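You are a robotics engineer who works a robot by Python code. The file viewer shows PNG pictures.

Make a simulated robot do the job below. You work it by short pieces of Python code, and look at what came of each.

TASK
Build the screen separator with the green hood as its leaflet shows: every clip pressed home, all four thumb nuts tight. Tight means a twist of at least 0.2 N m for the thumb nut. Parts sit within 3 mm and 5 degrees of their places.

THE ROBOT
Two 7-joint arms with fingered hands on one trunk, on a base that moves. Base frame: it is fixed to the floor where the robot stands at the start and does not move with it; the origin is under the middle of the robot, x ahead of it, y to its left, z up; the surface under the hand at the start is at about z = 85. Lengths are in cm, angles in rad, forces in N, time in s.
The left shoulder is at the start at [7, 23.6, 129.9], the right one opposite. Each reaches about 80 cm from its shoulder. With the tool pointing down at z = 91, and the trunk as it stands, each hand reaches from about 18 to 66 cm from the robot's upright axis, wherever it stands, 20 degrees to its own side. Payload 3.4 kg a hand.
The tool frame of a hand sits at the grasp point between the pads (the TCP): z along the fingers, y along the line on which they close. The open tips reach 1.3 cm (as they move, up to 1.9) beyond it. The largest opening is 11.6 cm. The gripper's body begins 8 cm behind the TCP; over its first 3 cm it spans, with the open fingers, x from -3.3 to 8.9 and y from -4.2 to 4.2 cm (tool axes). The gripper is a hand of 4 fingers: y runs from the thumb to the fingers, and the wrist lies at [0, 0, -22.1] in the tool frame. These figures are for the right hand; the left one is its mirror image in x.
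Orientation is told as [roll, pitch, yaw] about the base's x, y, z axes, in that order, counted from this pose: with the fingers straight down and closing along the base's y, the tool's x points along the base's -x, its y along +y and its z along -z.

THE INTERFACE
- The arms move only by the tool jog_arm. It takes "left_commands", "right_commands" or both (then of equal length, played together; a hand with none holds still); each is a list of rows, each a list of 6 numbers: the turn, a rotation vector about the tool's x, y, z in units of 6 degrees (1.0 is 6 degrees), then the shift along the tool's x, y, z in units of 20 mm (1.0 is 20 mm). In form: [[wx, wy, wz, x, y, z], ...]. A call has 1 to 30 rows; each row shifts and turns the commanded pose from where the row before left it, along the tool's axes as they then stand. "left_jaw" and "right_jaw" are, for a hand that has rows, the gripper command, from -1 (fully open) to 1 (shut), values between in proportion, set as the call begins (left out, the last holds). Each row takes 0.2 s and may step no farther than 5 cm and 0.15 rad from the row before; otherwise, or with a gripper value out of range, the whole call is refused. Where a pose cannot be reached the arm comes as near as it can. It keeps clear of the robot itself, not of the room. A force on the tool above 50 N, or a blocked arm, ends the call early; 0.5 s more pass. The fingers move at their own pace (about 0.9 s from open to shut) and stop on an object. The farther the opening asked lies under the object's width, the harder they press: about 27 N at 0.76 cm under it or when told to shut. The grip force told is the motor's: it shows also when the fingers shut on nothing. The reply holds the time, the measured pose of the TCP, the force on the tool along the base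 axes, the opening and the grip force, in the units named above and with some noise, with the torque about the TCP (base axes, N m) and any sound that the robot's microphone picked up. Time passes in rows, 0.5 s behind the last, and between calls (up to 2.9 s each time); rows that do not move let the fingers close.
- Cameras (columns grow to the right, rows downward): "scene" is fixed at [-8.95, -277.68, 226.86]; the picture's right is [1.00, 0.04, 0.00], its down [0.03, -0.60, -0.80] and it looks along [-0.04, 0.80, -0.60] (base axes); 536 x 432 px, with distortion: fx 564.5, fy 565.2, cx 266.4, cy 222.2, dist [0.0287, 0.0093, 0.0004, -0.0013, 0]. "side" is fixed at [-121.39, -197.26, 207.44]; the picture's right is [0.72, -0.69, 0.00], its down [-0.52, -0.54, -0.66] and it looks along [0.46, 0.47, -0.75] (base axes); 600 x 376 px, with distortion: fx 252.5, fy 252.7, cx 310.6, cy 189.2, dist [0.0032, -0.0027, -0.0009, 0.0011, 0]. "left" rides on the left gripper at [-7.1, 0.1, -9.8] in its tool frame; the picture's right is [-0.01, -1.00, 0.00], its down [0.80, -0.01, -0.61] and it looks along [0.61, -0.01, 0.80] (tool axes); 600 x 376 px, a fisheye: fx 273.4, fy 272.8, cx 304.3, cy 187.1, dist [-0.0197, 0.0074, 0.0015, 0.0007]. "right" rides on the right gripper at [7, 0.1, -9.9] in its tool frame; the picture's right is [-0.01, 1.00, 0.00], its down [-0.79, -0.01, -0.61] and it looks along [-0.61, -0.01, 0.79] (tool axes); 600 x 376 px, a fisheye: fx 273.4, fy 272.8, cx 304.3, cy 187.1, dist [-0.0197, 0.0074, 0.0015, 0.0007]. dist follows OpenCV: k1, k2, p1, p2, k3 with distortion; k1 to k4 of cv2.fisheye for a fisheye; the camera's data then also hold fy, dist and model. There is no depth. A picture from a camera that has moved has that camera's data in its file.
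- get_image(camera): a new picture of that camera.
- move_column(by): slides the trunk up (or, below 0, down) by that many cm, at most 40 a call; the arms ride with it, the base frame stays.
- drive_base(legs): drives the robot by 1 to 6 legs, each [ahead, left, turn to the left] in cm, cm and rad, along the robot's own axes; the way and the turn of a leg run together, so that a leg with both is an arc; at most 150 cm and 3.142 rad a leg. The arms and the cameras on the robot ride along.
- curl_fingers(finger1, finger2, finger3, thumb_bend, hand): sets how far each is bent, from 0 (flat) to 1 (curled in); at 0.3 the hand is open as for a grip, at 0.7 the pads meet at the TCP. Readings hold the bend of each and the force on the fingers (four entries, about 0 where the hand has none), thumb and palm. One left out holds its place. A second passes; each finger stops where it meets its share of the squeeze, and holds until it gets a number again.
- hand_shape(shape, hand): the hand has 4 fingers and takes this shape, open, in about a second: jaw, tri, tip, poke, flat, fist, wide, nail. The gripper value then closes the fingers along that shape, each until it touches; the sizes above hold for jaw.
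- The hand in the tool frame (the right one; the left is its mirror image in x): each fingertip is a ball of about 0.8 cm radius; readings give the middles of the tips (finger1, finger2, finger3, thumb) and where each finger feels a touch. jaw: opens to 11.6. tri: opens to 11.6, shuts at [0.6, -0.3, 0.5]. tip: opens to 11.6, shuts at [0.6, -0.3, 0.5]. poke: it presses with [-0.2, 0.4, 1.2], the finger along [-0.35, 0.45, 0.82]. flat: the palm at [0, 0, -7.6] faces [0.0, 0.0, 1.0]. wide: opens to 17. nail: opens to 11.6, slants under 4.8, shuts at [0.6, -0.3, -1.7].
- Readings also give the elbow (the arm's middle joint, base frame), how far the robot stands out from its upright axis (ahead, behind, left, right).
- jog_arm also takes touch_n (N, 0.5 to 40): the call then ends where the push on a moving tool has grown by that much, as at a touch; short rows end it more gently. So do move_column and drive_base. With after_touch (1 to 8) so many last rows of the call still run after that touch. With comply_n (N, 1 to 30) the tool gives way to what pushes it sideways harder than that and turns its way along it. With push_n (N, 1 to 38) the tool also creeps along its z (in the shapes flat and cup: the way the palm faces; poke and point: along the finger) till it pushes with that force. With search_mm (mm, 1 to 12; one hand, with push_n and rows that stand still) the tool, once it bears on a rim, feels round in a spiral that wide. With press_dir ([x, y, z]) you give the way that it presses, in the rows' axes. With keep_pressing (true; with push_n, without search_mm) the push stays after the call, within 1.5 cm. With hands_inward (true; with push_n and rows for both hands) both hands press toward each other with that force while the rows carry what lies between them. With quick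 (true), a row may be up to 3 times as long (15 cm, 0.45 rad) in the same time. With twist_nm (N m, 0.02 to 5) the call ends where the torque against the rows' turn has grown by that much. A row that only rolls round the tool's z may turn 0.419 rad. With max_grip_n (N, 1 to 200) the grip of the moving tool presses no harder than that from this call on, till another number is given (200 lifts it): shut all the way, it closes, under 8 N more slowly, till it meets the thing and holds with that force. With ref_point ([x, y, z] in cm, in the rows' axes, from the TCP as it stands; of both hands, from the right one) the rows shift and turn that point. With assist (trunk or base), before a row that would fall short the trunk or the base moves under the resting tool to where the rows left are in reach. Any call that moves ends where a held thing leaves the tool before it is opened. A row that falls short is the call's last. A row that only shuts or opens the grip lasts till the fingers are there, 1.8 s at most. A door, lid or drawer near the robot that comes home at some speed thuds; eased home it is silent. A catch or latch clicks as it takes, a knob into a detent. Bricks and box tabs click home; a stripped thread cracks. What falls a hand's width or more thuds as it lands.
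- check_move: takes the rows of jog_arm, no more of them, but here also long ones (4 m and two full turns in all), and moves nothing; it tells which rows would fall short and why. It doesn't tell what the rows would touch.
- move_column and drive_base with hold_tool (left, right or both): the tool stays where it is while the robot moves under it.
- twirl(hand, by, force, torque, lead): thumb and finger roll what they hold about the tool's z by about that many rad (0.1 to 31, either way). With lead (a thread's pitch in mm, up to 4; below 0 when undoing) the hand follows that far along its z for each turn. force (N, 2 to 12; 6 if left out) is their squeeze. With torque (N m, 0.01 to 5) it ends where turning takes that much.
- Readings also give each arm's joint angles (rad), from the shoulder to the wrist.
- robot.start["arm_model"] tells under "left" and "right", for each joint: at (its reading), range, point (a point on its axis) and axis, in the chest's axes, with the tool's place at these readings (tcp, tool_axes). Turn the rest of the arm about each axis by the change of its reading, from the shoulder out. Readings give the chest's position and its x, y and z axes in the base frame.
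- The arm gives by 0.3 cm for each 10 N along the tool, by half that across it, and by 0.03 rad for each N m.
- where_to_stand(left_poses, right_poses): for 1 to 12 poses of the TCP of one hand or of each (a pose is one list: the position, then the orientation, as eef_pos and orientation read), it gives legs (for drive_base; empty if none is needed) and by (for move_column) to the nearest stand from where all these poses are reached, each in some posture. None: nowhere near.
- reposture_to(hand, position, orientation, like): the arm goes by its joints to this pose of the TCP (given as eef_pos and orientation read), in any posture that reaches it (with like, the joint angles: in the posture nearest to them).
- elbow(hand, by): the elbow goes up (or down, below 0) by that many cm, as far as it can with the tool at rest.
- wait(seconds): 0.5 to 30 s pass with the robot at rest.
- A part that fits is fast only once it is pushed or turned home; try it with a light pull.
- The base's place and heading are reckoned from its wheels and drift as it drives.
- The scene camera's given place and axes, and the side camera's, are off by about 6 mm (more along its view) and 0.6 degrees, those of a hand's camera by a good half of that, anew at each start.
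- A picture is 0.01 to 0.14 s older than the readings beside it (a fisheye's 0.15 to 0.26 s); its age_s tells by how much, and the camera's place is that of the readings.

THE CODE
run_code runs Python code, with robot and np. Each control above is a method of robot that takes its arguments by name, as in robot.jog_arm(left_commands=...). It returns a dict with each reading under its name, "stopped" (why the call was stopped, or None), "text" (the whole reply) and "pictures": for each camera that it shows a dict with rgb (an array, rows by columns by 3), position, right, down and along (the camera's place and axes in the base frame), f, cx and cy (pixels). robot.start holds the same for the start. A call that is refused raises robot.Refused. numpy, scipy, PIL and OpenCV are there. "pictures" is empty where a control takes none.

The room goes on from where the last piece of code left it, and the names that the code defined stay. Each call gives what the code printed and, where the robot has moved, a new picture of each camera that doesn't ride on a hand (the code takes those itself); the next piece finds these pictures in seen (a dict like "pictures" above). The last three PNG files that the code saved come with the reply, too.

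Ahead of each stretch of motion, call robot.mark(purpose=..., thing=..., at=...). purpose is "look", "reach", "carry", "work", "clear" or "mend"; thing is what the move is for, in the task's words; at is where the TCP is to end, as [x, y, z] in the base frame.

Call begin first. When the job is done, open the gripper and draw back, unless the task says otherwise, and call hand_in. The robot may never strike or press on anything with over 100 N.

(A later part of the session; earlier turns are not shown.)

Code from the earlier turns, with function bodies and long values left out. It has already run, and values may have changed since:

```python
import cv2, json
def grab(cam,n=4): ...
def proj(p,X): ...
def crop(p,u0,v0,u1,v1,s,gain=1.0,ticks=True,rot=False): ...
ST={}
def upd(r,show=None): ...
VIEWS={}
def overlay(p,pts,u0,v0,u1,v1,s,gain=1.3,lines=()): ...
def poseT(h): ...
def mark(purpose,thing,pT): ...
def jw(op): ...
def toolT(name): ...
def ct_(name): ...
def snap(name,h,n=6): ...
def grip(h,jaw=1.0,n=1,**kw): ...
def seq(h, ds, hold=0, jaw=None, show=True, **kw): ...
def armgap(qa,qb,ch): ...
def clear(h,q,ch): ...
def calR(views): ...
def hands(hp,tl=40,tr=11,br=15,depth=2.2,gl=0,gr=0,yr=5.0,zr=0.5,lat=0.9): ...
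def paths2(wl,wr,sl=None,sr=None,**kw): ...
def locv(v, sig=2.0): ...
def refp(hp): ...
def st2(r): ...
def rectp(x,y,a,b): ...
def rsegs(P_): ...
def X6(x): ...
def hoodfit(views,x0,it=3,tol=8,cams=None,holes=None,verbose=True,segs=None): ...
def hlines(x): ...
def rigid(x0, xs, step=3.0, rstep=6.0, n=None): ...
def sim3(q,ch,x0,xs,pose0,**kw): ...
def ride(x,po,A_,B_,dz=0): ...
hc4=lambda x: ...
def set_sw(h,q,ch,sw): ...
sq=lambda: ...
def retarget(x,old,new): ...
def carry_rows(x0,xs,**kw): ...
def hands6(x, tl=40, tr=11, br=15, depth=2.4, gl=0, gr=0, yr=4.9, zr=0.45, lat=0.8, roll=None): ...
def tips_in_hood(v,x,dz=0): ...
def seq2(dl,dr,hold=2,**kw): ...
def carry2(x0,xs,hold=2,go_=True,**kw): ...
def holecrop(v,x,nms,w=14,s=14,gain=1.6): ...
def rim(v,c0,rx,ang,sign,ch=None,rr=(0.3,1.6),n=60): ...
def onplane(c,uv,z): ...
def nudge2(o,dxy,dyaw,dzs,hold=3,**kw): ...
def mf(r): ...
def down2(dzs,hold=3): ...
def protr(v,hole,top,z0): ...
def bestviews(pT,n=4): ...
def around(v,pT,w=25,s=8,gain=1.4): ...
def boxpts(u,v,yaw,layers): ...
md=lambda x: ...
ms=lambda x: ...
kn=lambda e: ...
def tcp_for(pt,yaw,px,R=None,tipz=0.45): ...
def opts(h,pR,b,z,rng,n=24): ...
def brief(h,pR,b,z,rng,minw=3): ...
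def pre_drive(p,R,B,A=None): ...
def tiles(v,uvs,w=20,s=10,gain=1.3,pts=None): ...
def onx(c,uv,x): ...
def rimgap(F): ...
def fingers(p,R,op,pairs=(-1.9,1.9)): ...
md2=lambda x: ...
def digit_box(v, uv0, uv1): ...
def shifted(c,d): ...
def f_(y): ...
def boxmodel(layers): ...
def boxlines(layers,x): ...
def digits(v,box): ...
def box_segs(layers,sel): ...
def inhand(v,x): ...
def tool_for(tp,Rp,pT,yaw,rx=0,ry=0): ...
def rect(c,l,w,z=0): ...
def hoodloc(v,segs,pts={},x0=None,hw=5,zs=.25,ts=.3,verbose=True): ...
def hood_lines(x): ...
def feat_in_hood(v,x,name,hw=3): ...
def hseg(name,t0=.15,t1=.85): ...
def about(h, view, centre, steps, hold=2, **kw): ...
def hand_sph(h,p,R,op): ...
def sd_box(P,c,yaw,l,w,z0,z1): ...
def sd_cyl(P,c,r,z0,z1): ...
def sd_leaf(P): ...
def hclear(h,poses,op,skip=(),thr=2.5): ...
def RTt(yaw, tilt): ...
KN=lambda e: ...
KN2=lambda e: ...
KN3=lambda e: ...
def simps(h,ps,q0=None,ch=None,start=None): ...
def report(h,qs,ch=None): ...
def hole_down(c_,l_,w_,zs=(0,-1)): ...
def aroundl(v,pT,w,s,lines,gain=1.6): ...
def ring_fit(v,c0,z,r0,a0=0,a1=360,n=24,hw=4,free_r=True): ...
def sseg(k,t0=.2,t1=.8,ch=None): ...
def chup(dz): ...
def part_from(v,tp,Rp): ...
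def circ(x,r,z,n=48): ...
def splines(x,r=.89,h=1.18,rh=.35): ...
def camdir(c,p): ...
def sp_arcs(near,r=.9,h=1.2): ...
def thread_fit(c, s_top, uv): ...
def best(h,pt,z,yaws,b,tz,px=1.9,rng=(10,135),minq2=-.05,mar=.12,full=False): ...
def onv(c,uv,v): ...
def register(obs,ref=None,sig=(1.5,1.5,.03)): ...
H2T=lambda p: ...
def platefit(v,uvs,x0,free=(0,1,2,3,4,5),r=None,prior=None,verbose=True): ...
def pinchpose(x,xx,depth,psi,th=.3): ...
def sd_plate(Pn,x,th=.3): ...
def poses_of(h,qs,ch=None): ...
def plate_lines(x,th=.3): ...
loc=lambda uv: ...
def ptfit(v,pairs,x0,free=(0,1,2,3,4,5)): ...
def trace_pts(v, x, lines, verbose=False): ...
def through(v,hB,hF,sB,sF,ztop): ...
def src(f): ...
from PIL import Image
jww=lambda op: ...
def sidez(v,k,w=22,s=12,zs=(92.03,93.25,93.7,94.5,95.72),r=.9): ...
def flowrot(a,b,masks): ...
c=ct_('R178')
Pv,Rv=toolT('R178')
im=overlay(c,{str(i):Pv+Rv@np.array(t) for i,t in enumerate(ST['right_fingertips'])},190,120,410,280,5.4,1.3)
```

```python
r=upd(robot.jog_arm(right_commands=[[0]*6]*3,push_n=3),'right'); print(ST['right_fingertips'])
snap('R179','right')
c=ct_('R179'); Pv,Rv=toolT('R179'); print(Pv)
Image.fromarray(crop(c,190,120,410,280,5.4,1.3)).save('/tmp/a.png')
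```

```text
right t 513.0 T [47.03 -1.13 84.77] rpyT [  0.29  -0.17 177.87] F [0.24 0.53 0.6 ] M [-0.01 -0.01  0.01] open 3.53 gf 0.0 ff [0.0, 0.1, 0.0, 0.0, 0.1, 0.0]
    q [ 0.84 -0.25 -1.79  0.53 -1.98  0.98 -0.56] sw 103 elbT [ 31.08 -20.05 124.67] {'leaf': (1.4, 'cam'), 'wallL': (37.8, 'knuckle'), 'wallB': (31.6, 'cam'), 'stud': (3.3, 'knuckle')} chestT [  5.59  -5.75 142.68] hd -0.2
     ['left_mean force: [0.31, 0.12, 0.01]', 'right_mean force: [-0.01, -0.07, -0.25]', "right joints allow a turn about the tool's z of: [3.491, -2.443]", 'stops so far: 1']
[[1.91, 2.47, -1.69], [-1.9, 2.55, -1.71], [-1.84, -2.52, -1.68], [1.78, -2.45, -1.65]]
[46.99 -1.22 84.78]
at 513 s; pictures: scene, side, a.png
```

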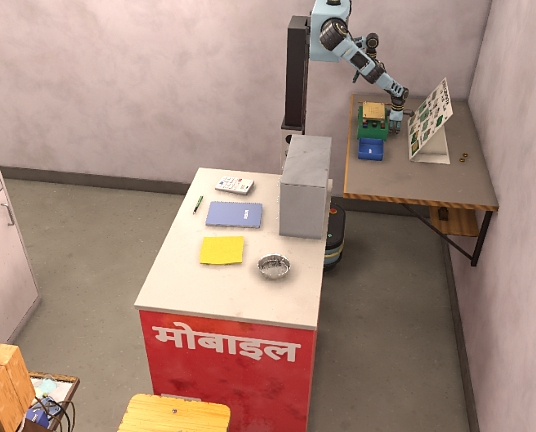

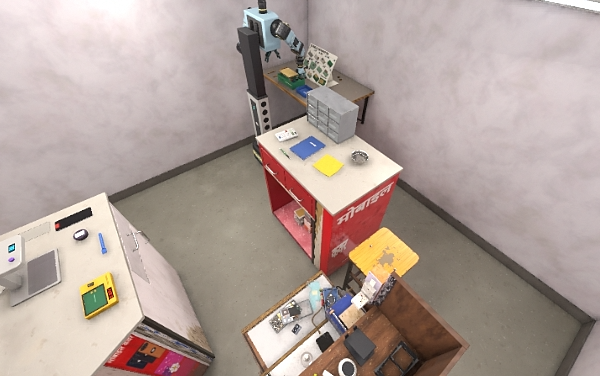

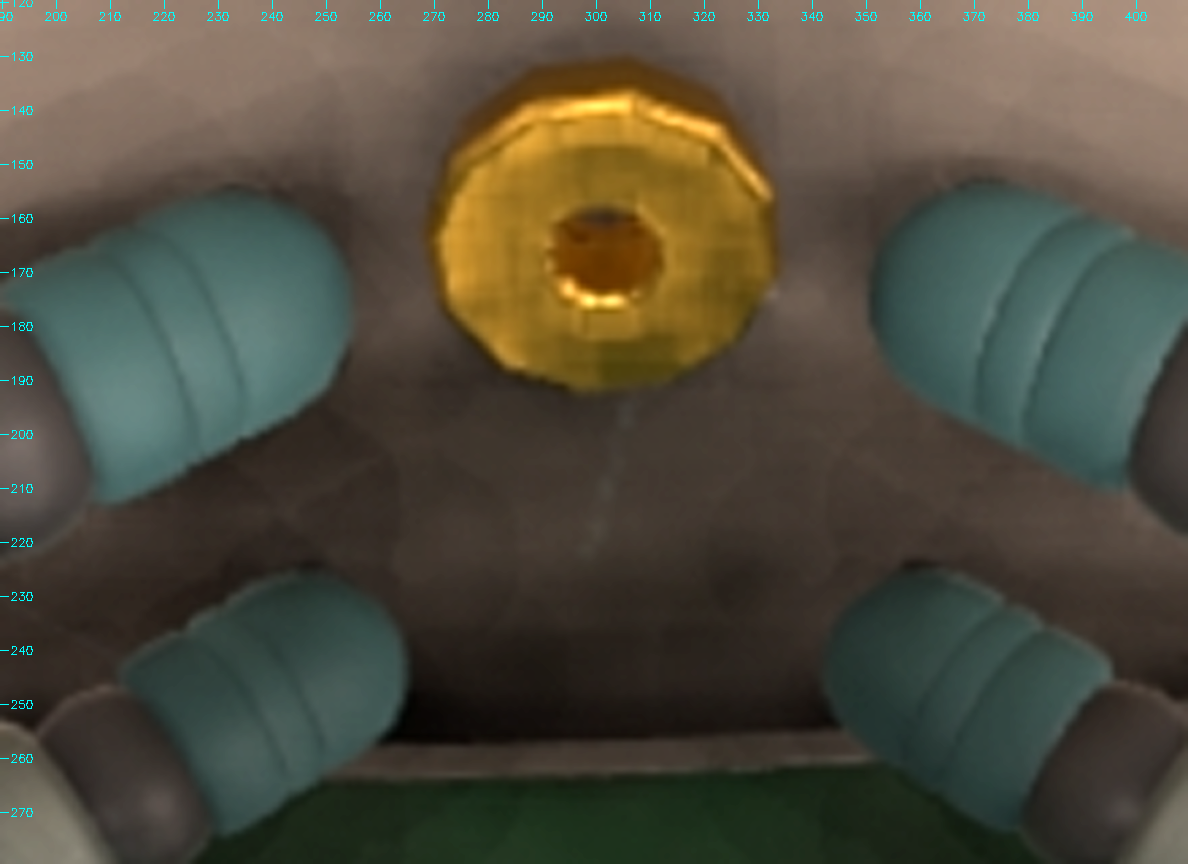

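```python
r=seq('right',[[-.08,-.04,-.2],[-.03,0,-.15],[0,0,-.12],[0,0,-.1],[0,0,-.1],[0,0,-.1],[0,0,-.1]],touch_n=2.5); print(ST['right_fingertips'])
snap('R180','right')
c=ct_('R180'); Pv,Rv=toolT('R180'); print(Pv)
Image.fromarray(crop(c,190,120,410,280,5.4,1.3)).save('/tmp/a.png')
```

```text
right t 514.5 T [46.82 -1.39 84.33] rpyT [  0.29  -0.17 177.98] F [-0.61 -0.78  0.7 ] M [0.02 0.02 0.  ] open 3.53 gf 0.1 ff [0.0, 0.1, 0.0, 0.0, 0.0, 0.1]
    q [ 0.82 -0.27 -1.79  0.48 -1.98  0.96 -0.58] sw 104 elbT [ 30.41 -19.86 124.73] {'leaf': (1.2, 'cam'), 'wallL': (38.0, 'knuckle'), 'wallB': (31.7, 'cam'), 'stud': (3.2, 'hand')} chestT [  5.6   -5.75 142.68] hd -0.2
     ["right joints allow a turn about the tool's z of: [0.0, -2.443]", 'stops so far: 1']
[[1.91, 2.47, -1.69], [-1.9, 2.55, -1.71], [-1.84, -2.52, -1.68], [1.78, -2.45, -1.65]]
[46.77 -1.34 84.29]
at 515 s; pictures: scene, side, a.png
```

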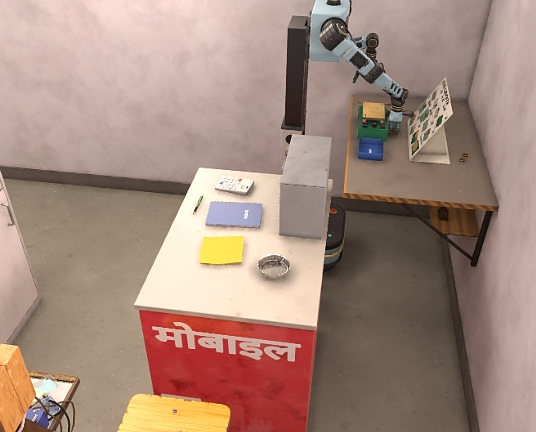

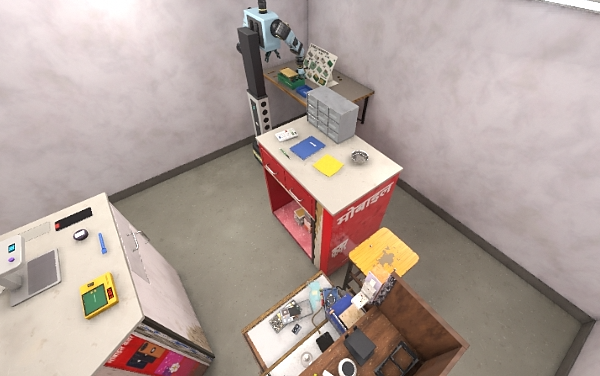

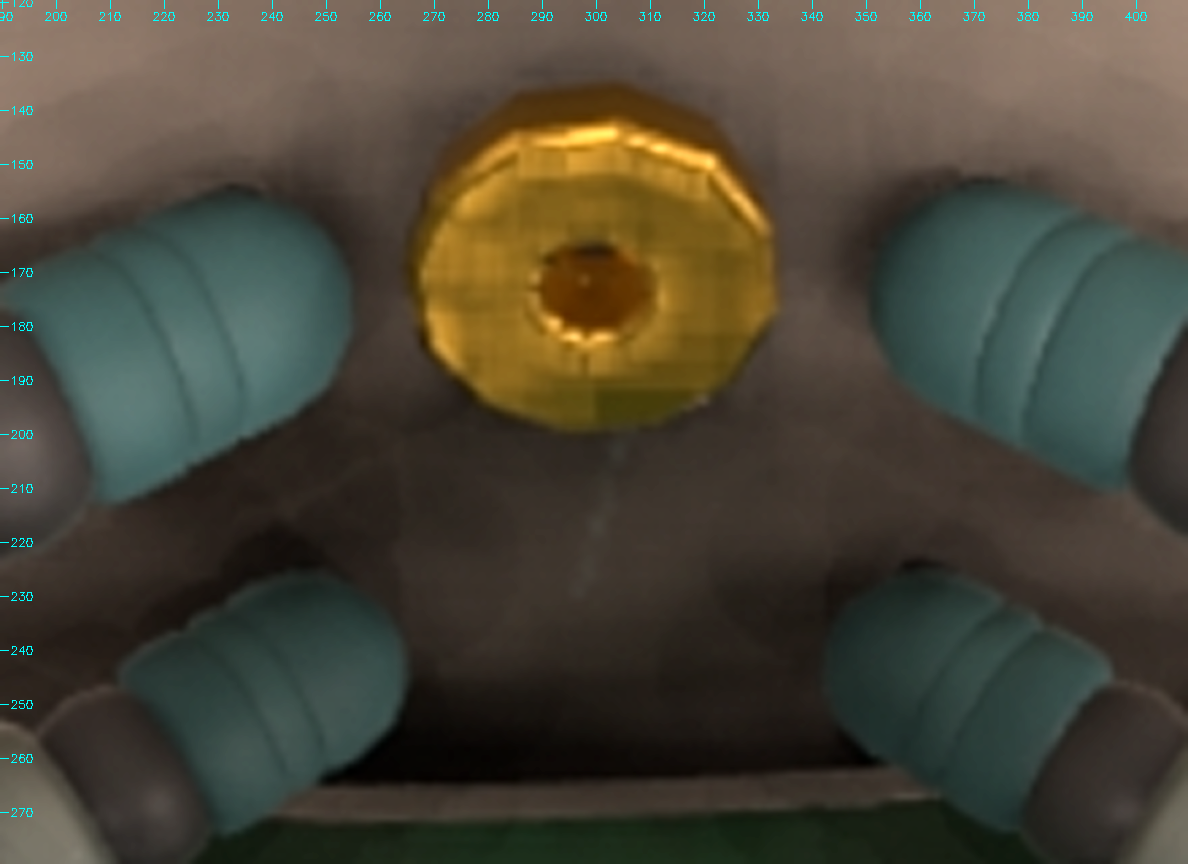

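```python
print(r['text'])
print(robot.check_move(right_commands=[[0,0,0,0,0,.1]]*3)['text'])
for z in (85.8,85.95,86.1):
    p_=onplane(c,(299.6,173.2),z); print(z,p_,Rv.T@(p_-Pv),'diam',np.linalg.norm(onplane(c,(266.5,172),z-.1)-onplane(c,(333.3,173),z-.1)))
```

```text
time: 514.5
left_eef_pos: [33.39, 21.05, 101.53]
left_orientation: [0.003, -0.005, -1.691]
left_force: [-0.2, 0.5, 0.1]
left_moment: [0.0, -0.01, -0.02]
left_opening: 12.94
left_gripper_force: 0.0
left_shape: wide
left_bend: [0.24, 0.24, 0.24, 0.31]
left_finger forces: [0.1, 0.0, 0.0, 0.1, 0.0, 0.1]
left_fingertips: [[-1.91, 7.26, 0.12], [1.83, 7.24, 0.15], [1.96, -7.16, 0.09], [-1.84, -7.28, 0.04]]
left_joint angles: [-0.548, 0.155, 0.206, 2.37, 0.251, -1.838, -0.028]
left_elbow: [3.47, 23.35, 118.34]
right_eef_pos: [46.13, -6.06, 84.33]
right_orientation: [0.005, -0.003, 2.987]
right_force: [-0.7, -0.7, 0.7]
right_moment: [0.02, 0.02, 0.0]
right_opening: 3.53
right_gripper_force: 0.1
right_shape: nail
right_bend: [0.61, 0.61, 0.61, 0.48]
right_finger forces: [0.0, 0.1, 0.0, 0.0, 0.0, 0.1]
right_fingertips: [[1.91, 2.47, -1.69], [-1.9, 2.55, -1.71], [-1.84, -2.52, -1.68], [1.78, -2.45, -1.65]]
right_joint angles: [0.822, -0.267, -1.787, 0.485, -1.977, 0.965, -0.576]
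right_elbow: [27.64, -22.45, 124.73]
right joints allow a turn about the tool's z of: [0.0, -2.443]
trunk travel left (down, up): [-93.4, 0.6]
robot x, y, heading: [4.73, -5.48, -0.122]
stands out: [51.0, 26.3, 34.5, 29.9]
chest position: [4.69, -5.48, 142.68]
chest axes: [[0.9924, -0.1233, -0.0015], [0.1233, 0.9924, -0.0011], [0.0016, 0.0009, 1.0]]
stops so far: 1
every row is in reach
right fingertips at the last pose, as now bent (base frame): [[47.6, -8.8, 85.4], [43.8, -8.2, 85.4], [44.6, -3.2, 85.4], [48.3, -3.8, 85.4]]
85.8 [48.64 -1.3  85.8 ] [ 1.86 -0.1  -1.52] diam 2.413175850029596
85.95 [48.74 -1.3  85.95] [ 1.96 -0.1  -1.67] diam 2.3685138753607675
86.1 [48.84 -1.31 86.1 ] [ 2.06 -0.1  -1.82] diam 2.3238519006919427
at 515 s; pictures: scene, side
```

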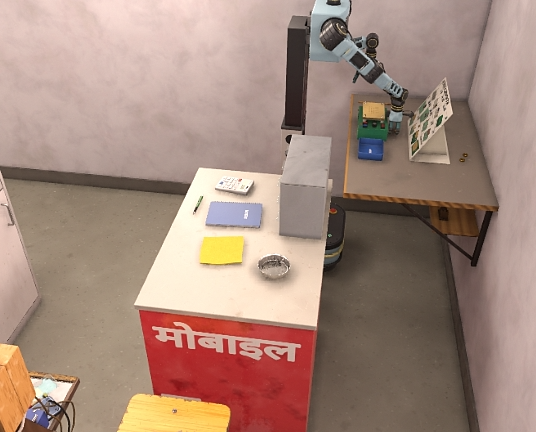

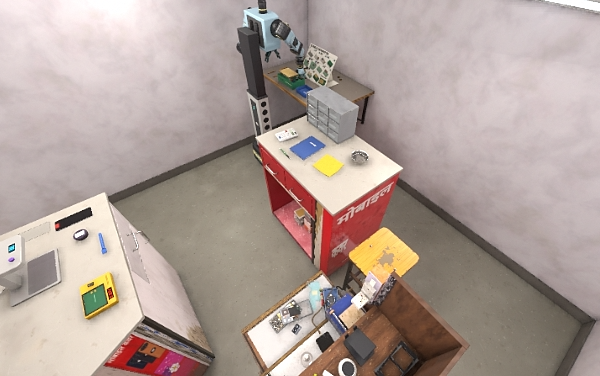

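```python
r=seq('right',[[0,.09,-.1],[0,0,-.1],[0,0,-.08],[0,0,-.07]],touch_n=3); print(ST['right_fingertips'])
snap('R181','right')
c=ct_('R181'); Pv,Rv=toolT('R181'); print(Pv)
Image.fromarray(crop(c,190,120,410,280,5.4,1.3)).save('/tmp/a.png')
```

```text
right t 515.5 T [46.82 -1.4  84.33] rpyT [  0.29  -0.17 177.98] F [0.29 0.14 0.  ] M [-0.03  0.01 -0.03] open 3.53 gf 0.0 ff [0.1, 0.0, 0.1, 0.0, 0.0, 0.0]
    q [ 0.82 -0.27 -1.79  0.48 -1.98  0.96 -0.58] sw 104 elbT [ 30.41 -19.86 124.73] {'leaf': (1.2, 'cam'), 'wallL': (38.0, 'knuckle'), 'wallB': (31.7, 'cam'), 'stud': (3.2, 'hand')} chestT [  5.61  -5.76 142.68] hd -0.2
     ["right joints allow a turn about the tool's z of: [0.0, -2.443]", 'stops so far: 1']
[[1.91, 2.47, -1.69], [-1.9, 2.55, -1.71], [-1.84, -2.52, -1.68], [1.78, -2.45, -1.65]]
[46.78 -1.35 84.29]
at 516 s; pictures: scene, side, a.png
```

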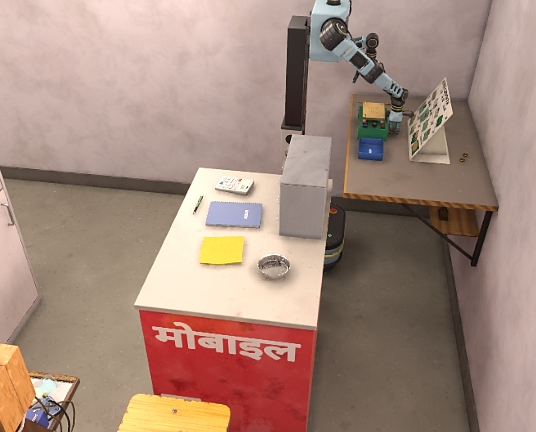

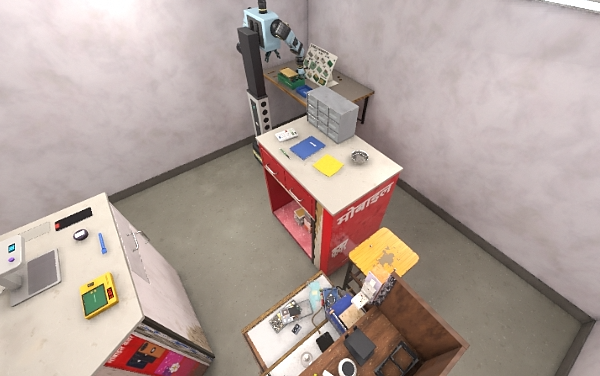

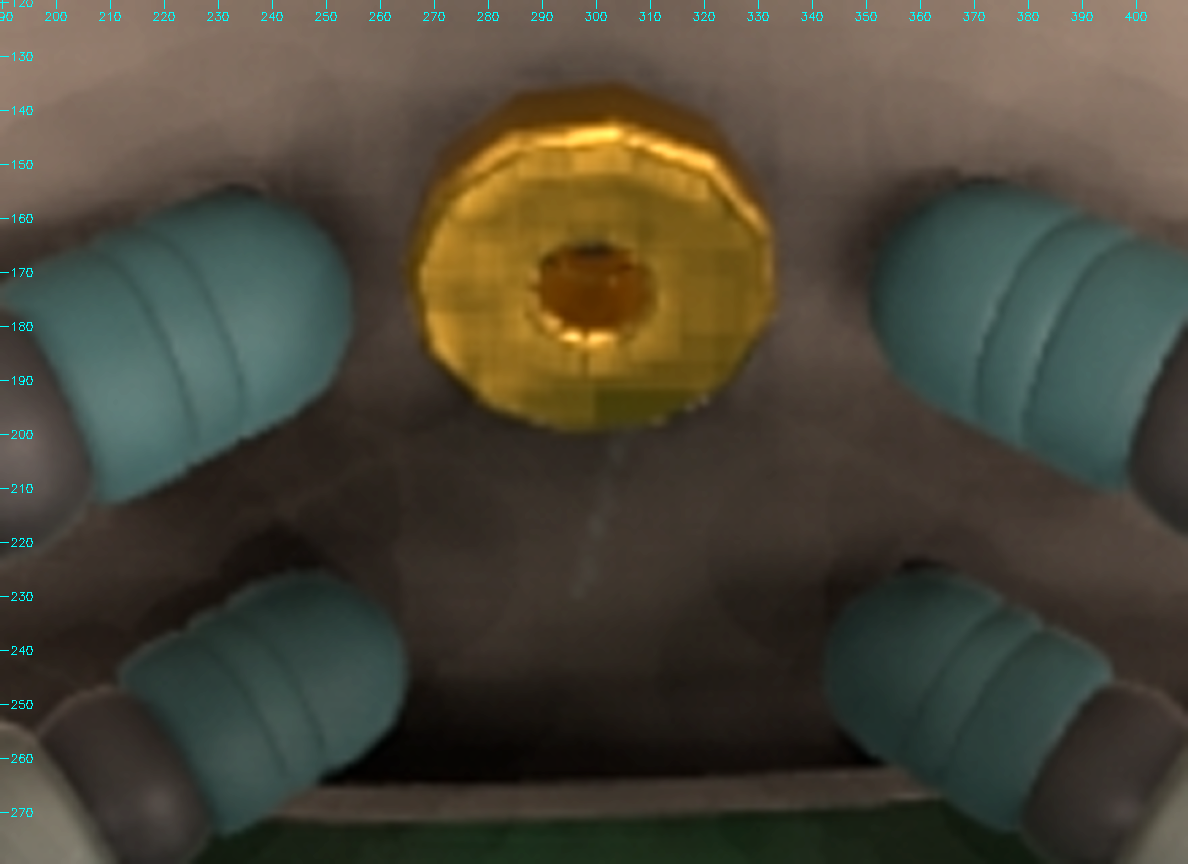

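```python
r=upd(robot.move_column(by=-0.35,touch_n=3),'right'); print(ST['right_fingertips'])
snap('R182','right')
c=ct_('R182'); Pv,Rv=toolT('R182'); print(Pv)
Image.fromarray(crop(c,190,120,410,280,5.4,1.3)).save('/tmp/a.png')
```

```text
right t 516.5 T [46.79 -1.11 84.24] rpyT [  0.29  -0.17 177.87] F [ 0.52 -0.14  1.4 ] M [ 0.01 -0.02  0.05] open 3.49 gf 0.1 ff [0.5, 0.0, 0.4, 0.0, 0.1, 0.1]
    q [ 0.82 -0.28 -1.78  0.47 -1.98  0.96 -0.59] sw 104 elbT [ 30.39 -19.4  124.98] {'leaf': (1.2, 'cam'), 'wallL': (37.8, 'knuckle'), 'wallB': (31.7, 'cam'), 'stud': (3.2, 'knuckle')} chestT [  5.63  -5.74 142.66] hd -0.2
    STOPPED: the force on the tool changed by as much as was asked; the commanded pose is now the measured one
     ['right_touch: [[1.96, 2.4, -0.69], -, [-1.59, -2.42, -0.78], -]', 'stops so far: 1']
[[1.91, 2.47, -1.69], [-1.9, 2.55, -1.71], [-1.84, -2.52, -1.68], [1.78, -2.45, -1.65]]
[46.79 -1.24 84.24]
at 516 s; pictures: scene, side, a.png
```

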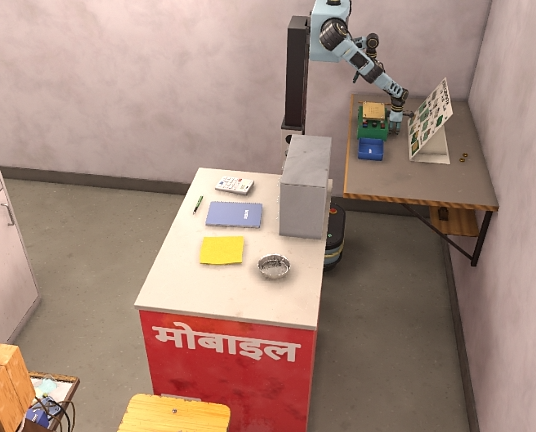

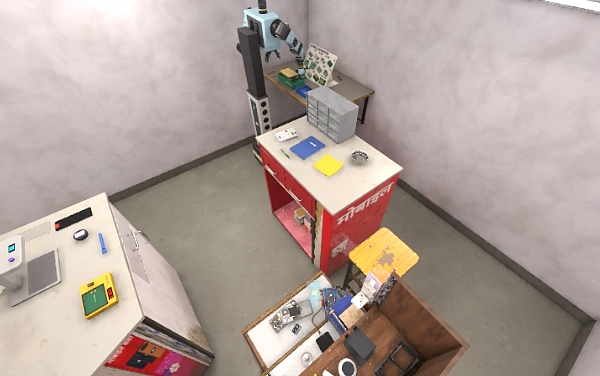

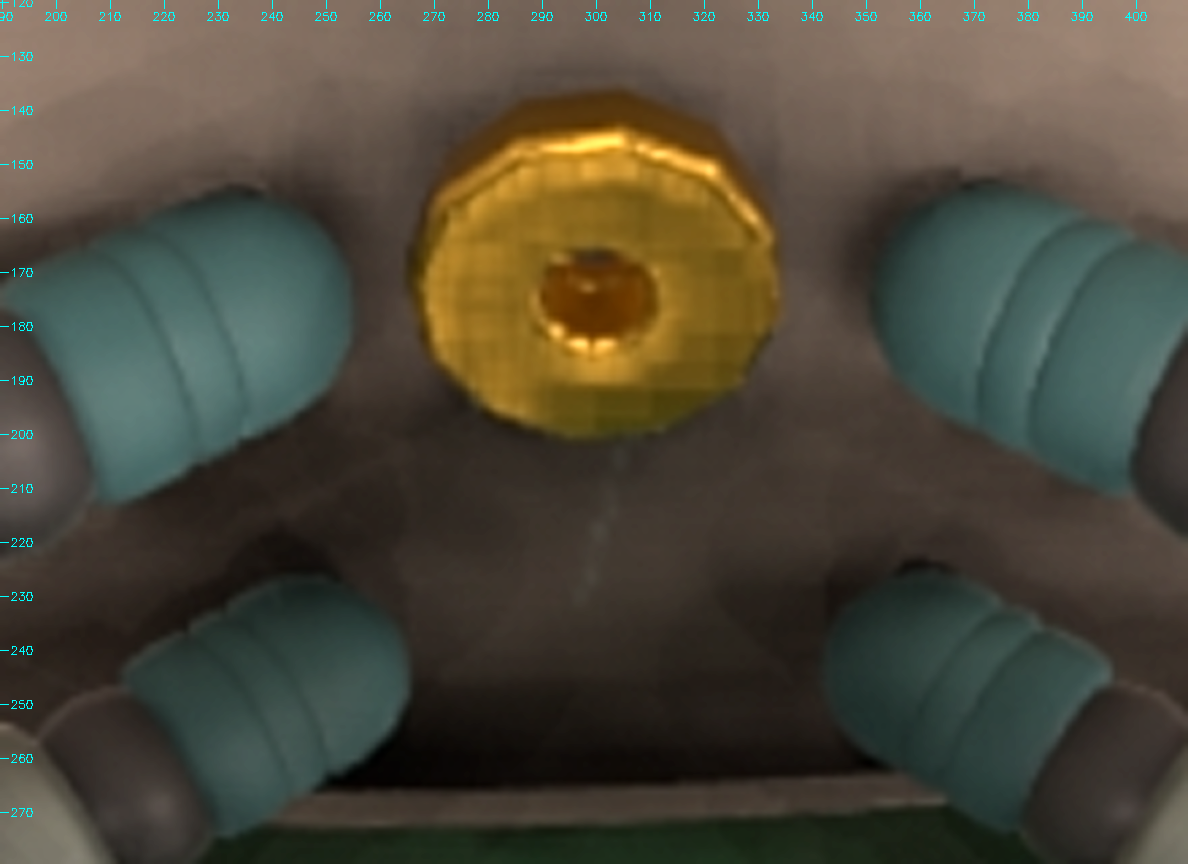

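```python
r=grip('right',jw(1.1),n=3,max_grip_n=12,push_n=3)
snap('R183','right')
c=ct_('R183'); Pv,Rv=toolT('R183'); print(Pv)
Image.fromarray(crop(c,190,120,410,280,5.4,1.3)).save('/tmp/a.png')
```

```text
right t 519.0 T [46.79 -1.17 84.06] rpyT [  0.29  -0.06 177.87] F [-0.84 -1.41  2.9 ] M [-0.01 -0.07 -0.02] open 1.75 gf 12.4 ff [11.8, 0.0, 0.1, 0.1, 10.4, 0.1]
    q [ 0.84 -0.3  -1.89  0.44 -1.86  0.93 -0.59] sw 97 elbT [ 30.33 -18.93 125.28] {'leaf': (1.3, 'cam'), 'wallL': (38.0, 'knuckle'), 'wallB': (31.9, 'cam'), 'stud': (3.0, 'hand')} chestT [  5.41  -5.88 142.63] hd -0.2
     ['left_mean force: [-0.21, -0.18, 0.26]', 'right_mean force: [-1.1, -0.89, 2.92]', 'right_touch: [[1.81, 1.24, -1.77], -, -, [1.82, -1.19, -1.9]]', "right joints allow a turn about the tool's z of: [0.0, -2.443]", 'stops so far: 1']
    tips [[1.9, 1.77, -1.73], [-1.88, 0.95, -2.16], [-1.89, -0.89, -2.2], [1.83, -1.79, -1.83]]
[46.83 -1.17 84.03]
at 519 s; pictures: scene, side, a.png
```

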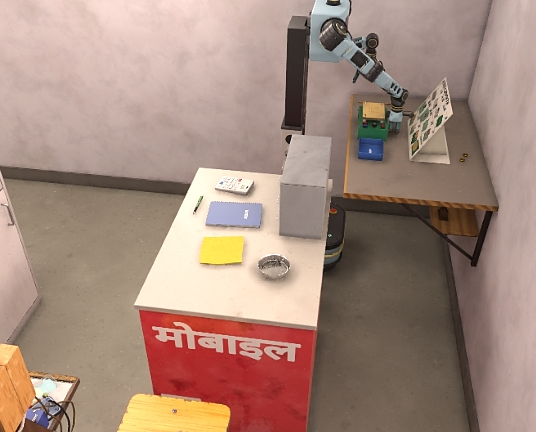

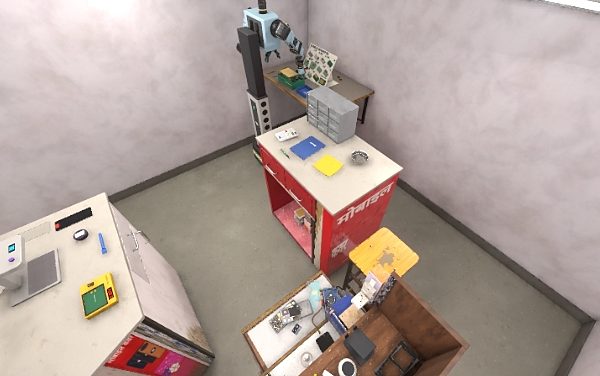

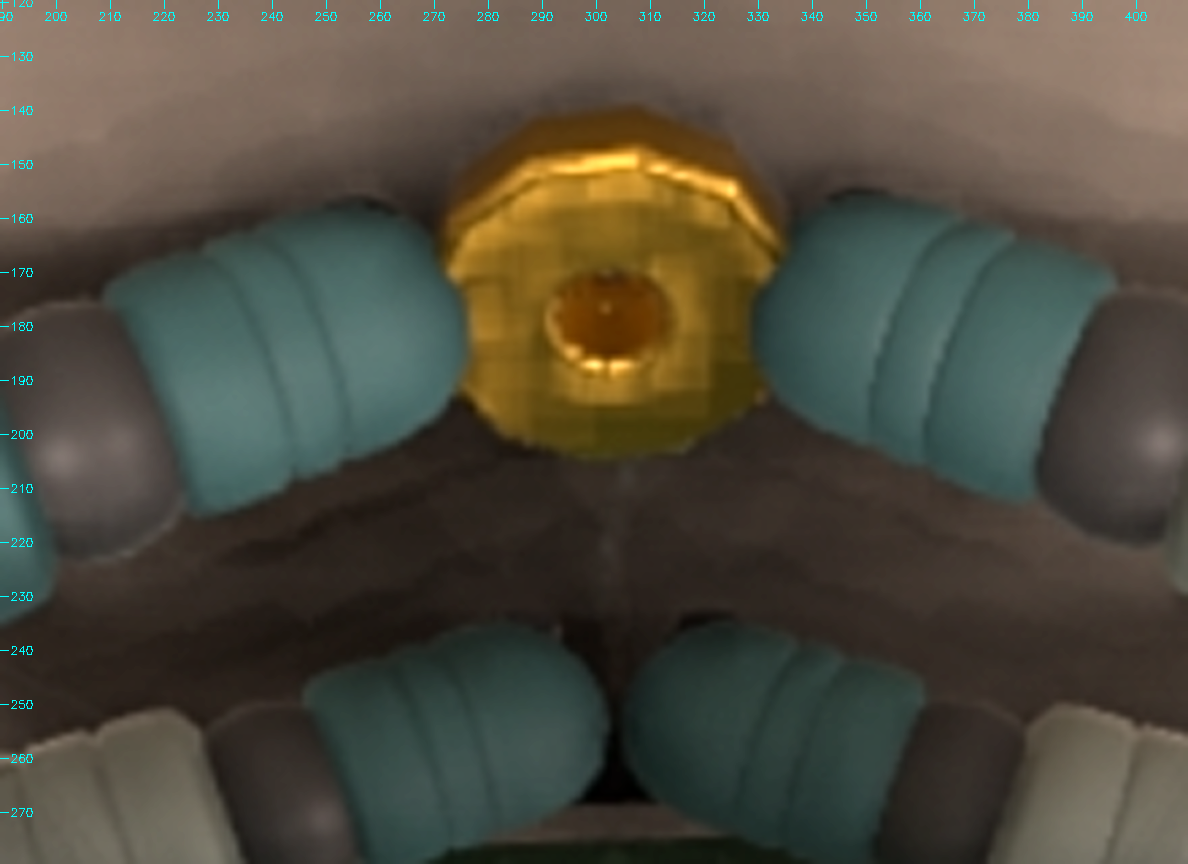

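```python
mark('carry','thumb nut',[32.9,-4.8,95.5])
r=seq('right',[[0,0,.5],[.03,0,.8],[.03,0,.8],[.03,0,.8],[0,0,.8]]); print(ST['right_fingertips'])
snap('R184','right')
c=ct_('R184'); Pv,Rv=toolT('R184'); print(Pv)
Image.fromarray(crop(c,240,125,365,225,9,1.3)).save('/tmp/a.png')
```

```text
right t 520.6 T [46.88 -1.19 87.53] rpyT [  0.29  -0.17 177.98] F [ 0.32 -0.97 -0.7 ] M [ 0.03 -0.03 -0.01] open 1.47 gf 12.7 ff [0.2, 0.0, 0.0, 0.1, 0.1, 0.1]
    q [ 0.97 -0.14 -1.91  0.8  -1.89  1.02 -0.4 ] sw 93 elbT [ 33.69 -23.06 126.7 ] {'leaf': (3.0, 'cam'), 'wallL': (37.9, 'knuckle'), 'wallB': (31.8, 'cam'), 'stud': (3.2, 'knuckle')} chestT [  5.53  -5.77 142.51] hd -0.2
     ["right joints allow a turn about the tool's z of: [3.491, -2.618]", 'stops so far: 1']
[[1.94, 1.19, -2.06], [-1.88, 0.95, -2.16], [-1.89, -0.89, -2.2], [1.83, -1.41, -1.99]]
[46.85 -1.2  87.63]
at 521 s; pictures: scene, side, a.png
```

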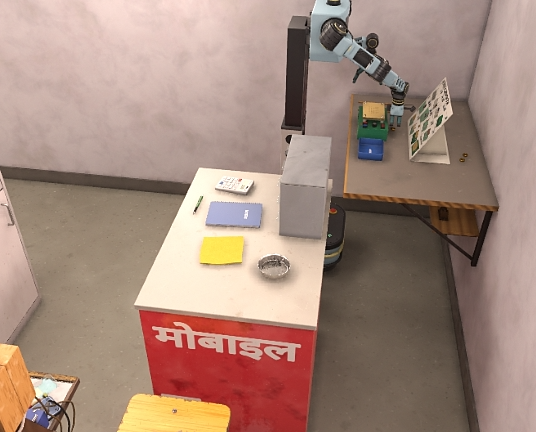

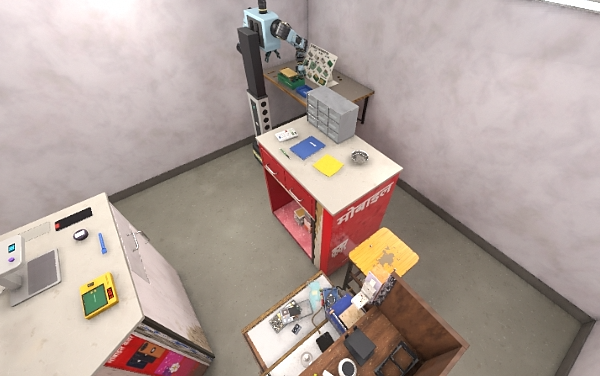

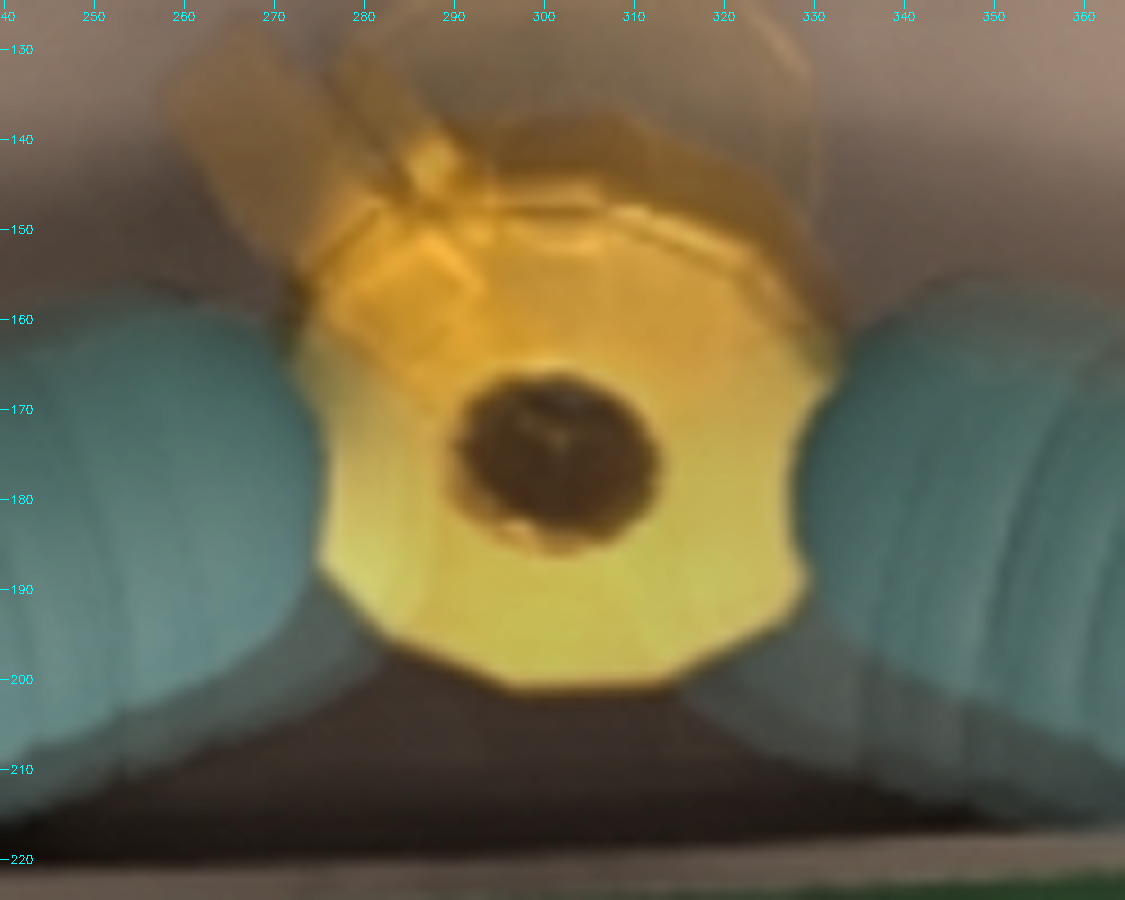

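```python
snap('R185','right')
c=ct_('R185'); Pv,Rv=toolT('R185'); print(Pv)
Image.fromarray(crop(c,0,0,600,376,2,1.3)).save('/tmp/a.png')
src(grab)
print(r['text'][-300:])
```

```text
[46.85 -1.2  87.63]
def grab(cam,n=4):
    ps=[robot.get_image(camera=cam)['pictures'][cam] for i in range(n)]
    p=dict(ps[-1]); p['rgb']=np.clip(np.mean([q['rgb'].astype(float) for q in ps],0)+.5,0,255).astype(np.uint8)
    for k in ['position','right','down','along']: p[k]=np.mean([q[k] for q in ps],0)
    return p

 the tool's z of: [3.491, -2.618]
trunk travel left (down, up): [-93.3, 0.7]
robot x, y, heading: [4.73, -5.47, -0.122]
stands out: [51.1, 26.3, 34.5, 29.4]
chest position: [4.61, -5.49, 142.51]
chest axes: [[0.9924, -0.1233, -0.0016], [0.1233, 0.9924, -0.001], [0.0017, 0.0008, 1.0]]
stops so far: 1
at 521 s; pictures: a.png
```

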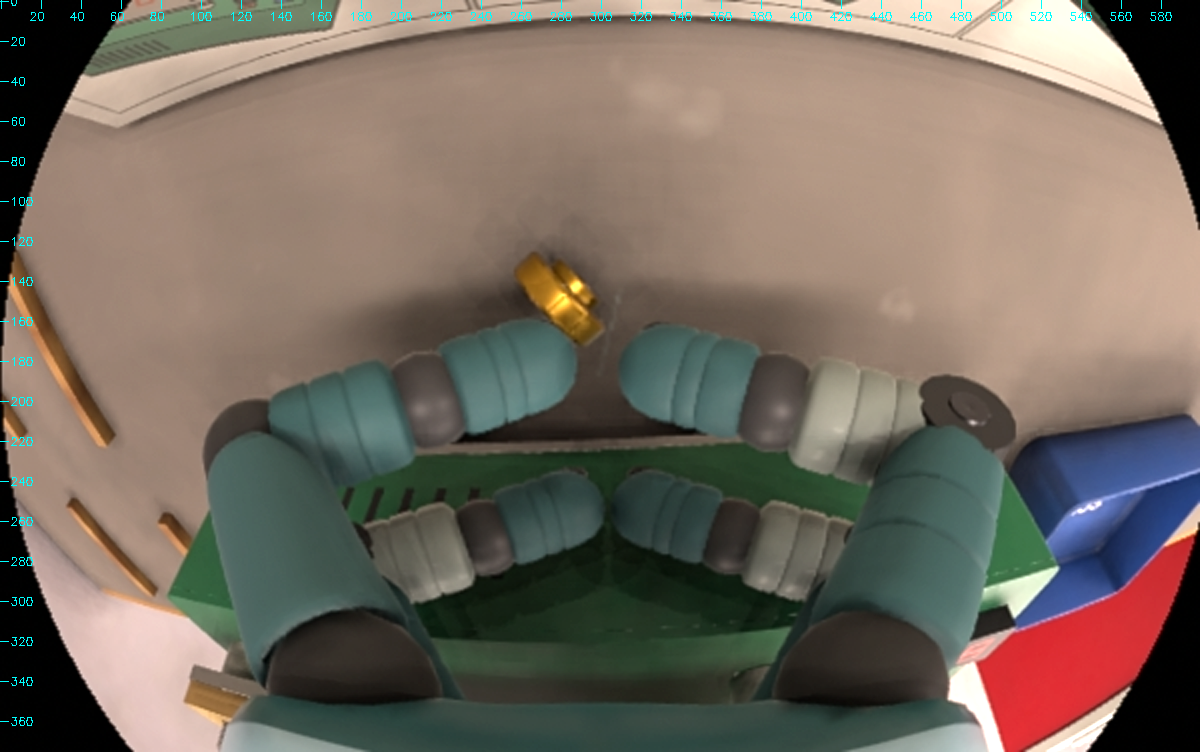

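```python
Image.fromarray(crop(c,248,115,312,179,15,1.5)).save('/tmp/a.png')
# leaflet's picture of step 10
p=VIEWS['L164']['p']; 
Image.fromarray(np.hstack([crop(p,35,15,105,105,8,1.4),crop(VIEWS['R163']['p'],120,0,200,160,4.5,1.1)])).save('/tmp/b.png')
```

```text
at 521 s; pictures: a.png, b.png
```

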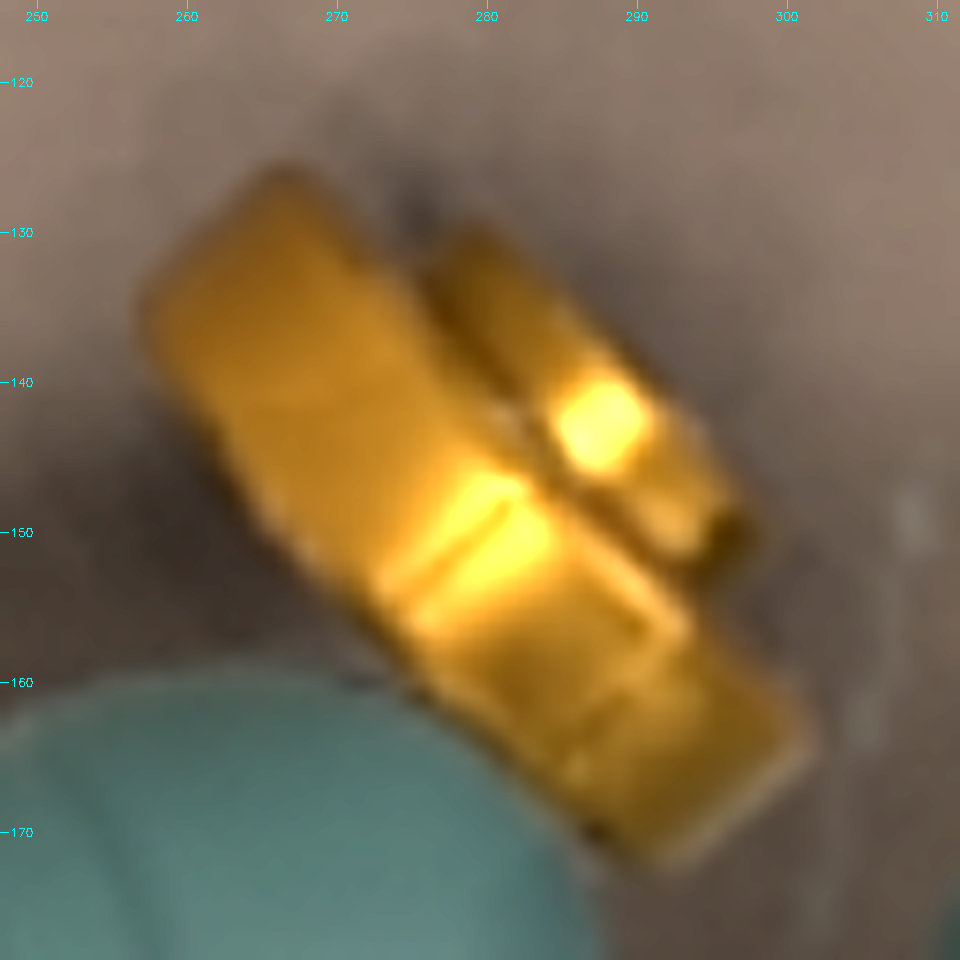

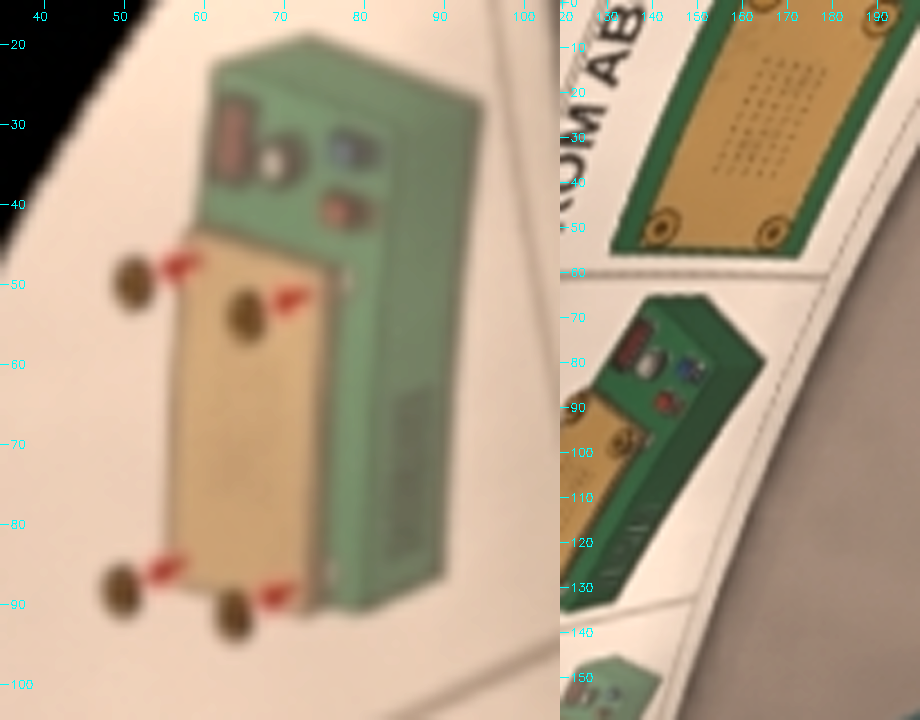

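```python
zt=84.98
zc=zt+1.17
A=[onplane(c,uv,zc) for uv in [(256.3,135),(267.3,124.6),(302.3,164),(291.3,173.3)]]
print(np.round(A,2),'thick',np.linalg.norm(A[0]-A[1]),np.linalg.norm(A[2]-A[3]),'diam',np.linalg.norm(A[1]-A[2]),np.linalg.norm(A[0]-A[3]))
B=[onplane(c,uv,zc) for uv in [(279.5,128.5),(298.7,150.3)]]; print(np.round(B,2),np.linalg.norm(B[0]-B[1]))
ctr=np.mean(A,0); t=(A[2]+A[3]-A[0]-A[1]); t/=np.linalg.norm(t); nrm=np.array([-t[1],t[0],0]); nrm*=np.sign(nrm@(B[0]-ctr))
print('centre',ctr,'normal',nrm,np.degrees(np.arctan2(nrm[1],nrm[0])),'collar end',(np.mean(B,0)-ctr)@nrm)
def nutlines(ctr,ax,r=1.2,h=.66,rc=.65,hc=.35):
    ax=np.array(ax,float); e1=np.cross(ax,[0,0,1.]) if abs(ax[2])<.9 else np.cross(ax,[1.,0,0]); e1/=np.linalg.norm(e1); e2=np.cross(ax,e1); a=np.linspace(0,2*np.pi,25)[:,None]
    ring=lambda r_,s:ctr+ax*s+r_*(np.cos(a)*e1+np.sin(a)*e2)
    return [ring(r,-h/2),ring(r,h/2),ring(rc,h/2+hc)]
Image.fromarray(overlay(c,{},248,115,312,179,15,1.5,lines=nutlines(ctr,nrm))).save('/tmp/a.png')
```

```text
[[48.85  0.81 86.15]
 [49.34  0.25 86.15]
 [47.18 -1.2  86.15]
 [46.67 -0.63 86.15]] thick 0.7354151867119635 0.7616850758846263 diam 2.5961457511217083 2.620814160343545
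[[49.11 -0.27 86.15]
 [47.94 -1.06 86.15]] 1.4088590106521481
centre [48.01 -0.19 86.15] normal [ 0.55 -0.83  0.  ] -56.38618418509491 collar end 0.6818669680783663
at 521 s; pictures: a.png
```

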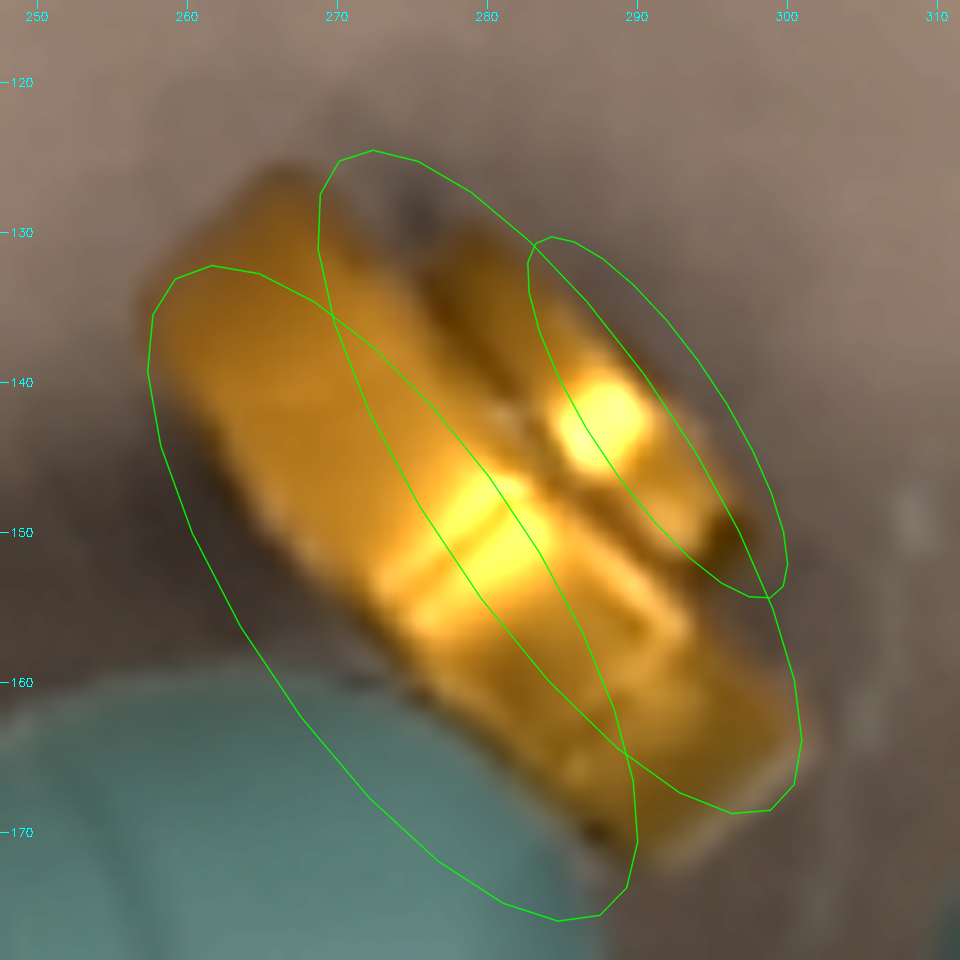

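```python
r=upd(robot.wait(seconds=0.7),'right'); print(ST['right_fingertips'])
snap('R186','right')
c=ct_('R186'); Pv,Rv=toolT('R186'); print(Pv)
Image.fromarray(crop(c,0,0,600,376,2,1.3)).save('/tmp/a.png')
```

```text
right t 521.5 T [46.88 -1.21 87.55] rpyT [  0.29  -0.17 177.98] F [-0.14  0.29 -0.1 ] M [-0.03  0.02  0.02] open 1.08 gf 0.1 ff [0.0, 0.0, 0.0, 0.1, 0.1, 0.0]
    q [ 0.97 -0.14 -1.91  0.81 -1.89  1.02 -0.4 ] sw 94 elbT [ 33.69 -23.06 126.7 ] {'leaf': (3.0, 'cam'), 'wallL': (37.9, 'knuckle'), 'wallB': (31.8, 'cam'), 'stud': (3.1, 'knuckle')} chestT [  5.53  -5.77 142.51] hd -0.2
     ['left_mean force: [0.06, -0.11, 0.23]', 'right_mean force: [0.05, 0.22, -0.02]', 'stops so far: 1']
[[1.89, 1.33, -1.8], [-1.93, 1.33, -1.77], [-1.86, -1.26, -1.76], [1.78, -1.31, -1.72]]
[46.86 -1.22 87.64]
at 522 s; pictures: scene, side, a.png
```

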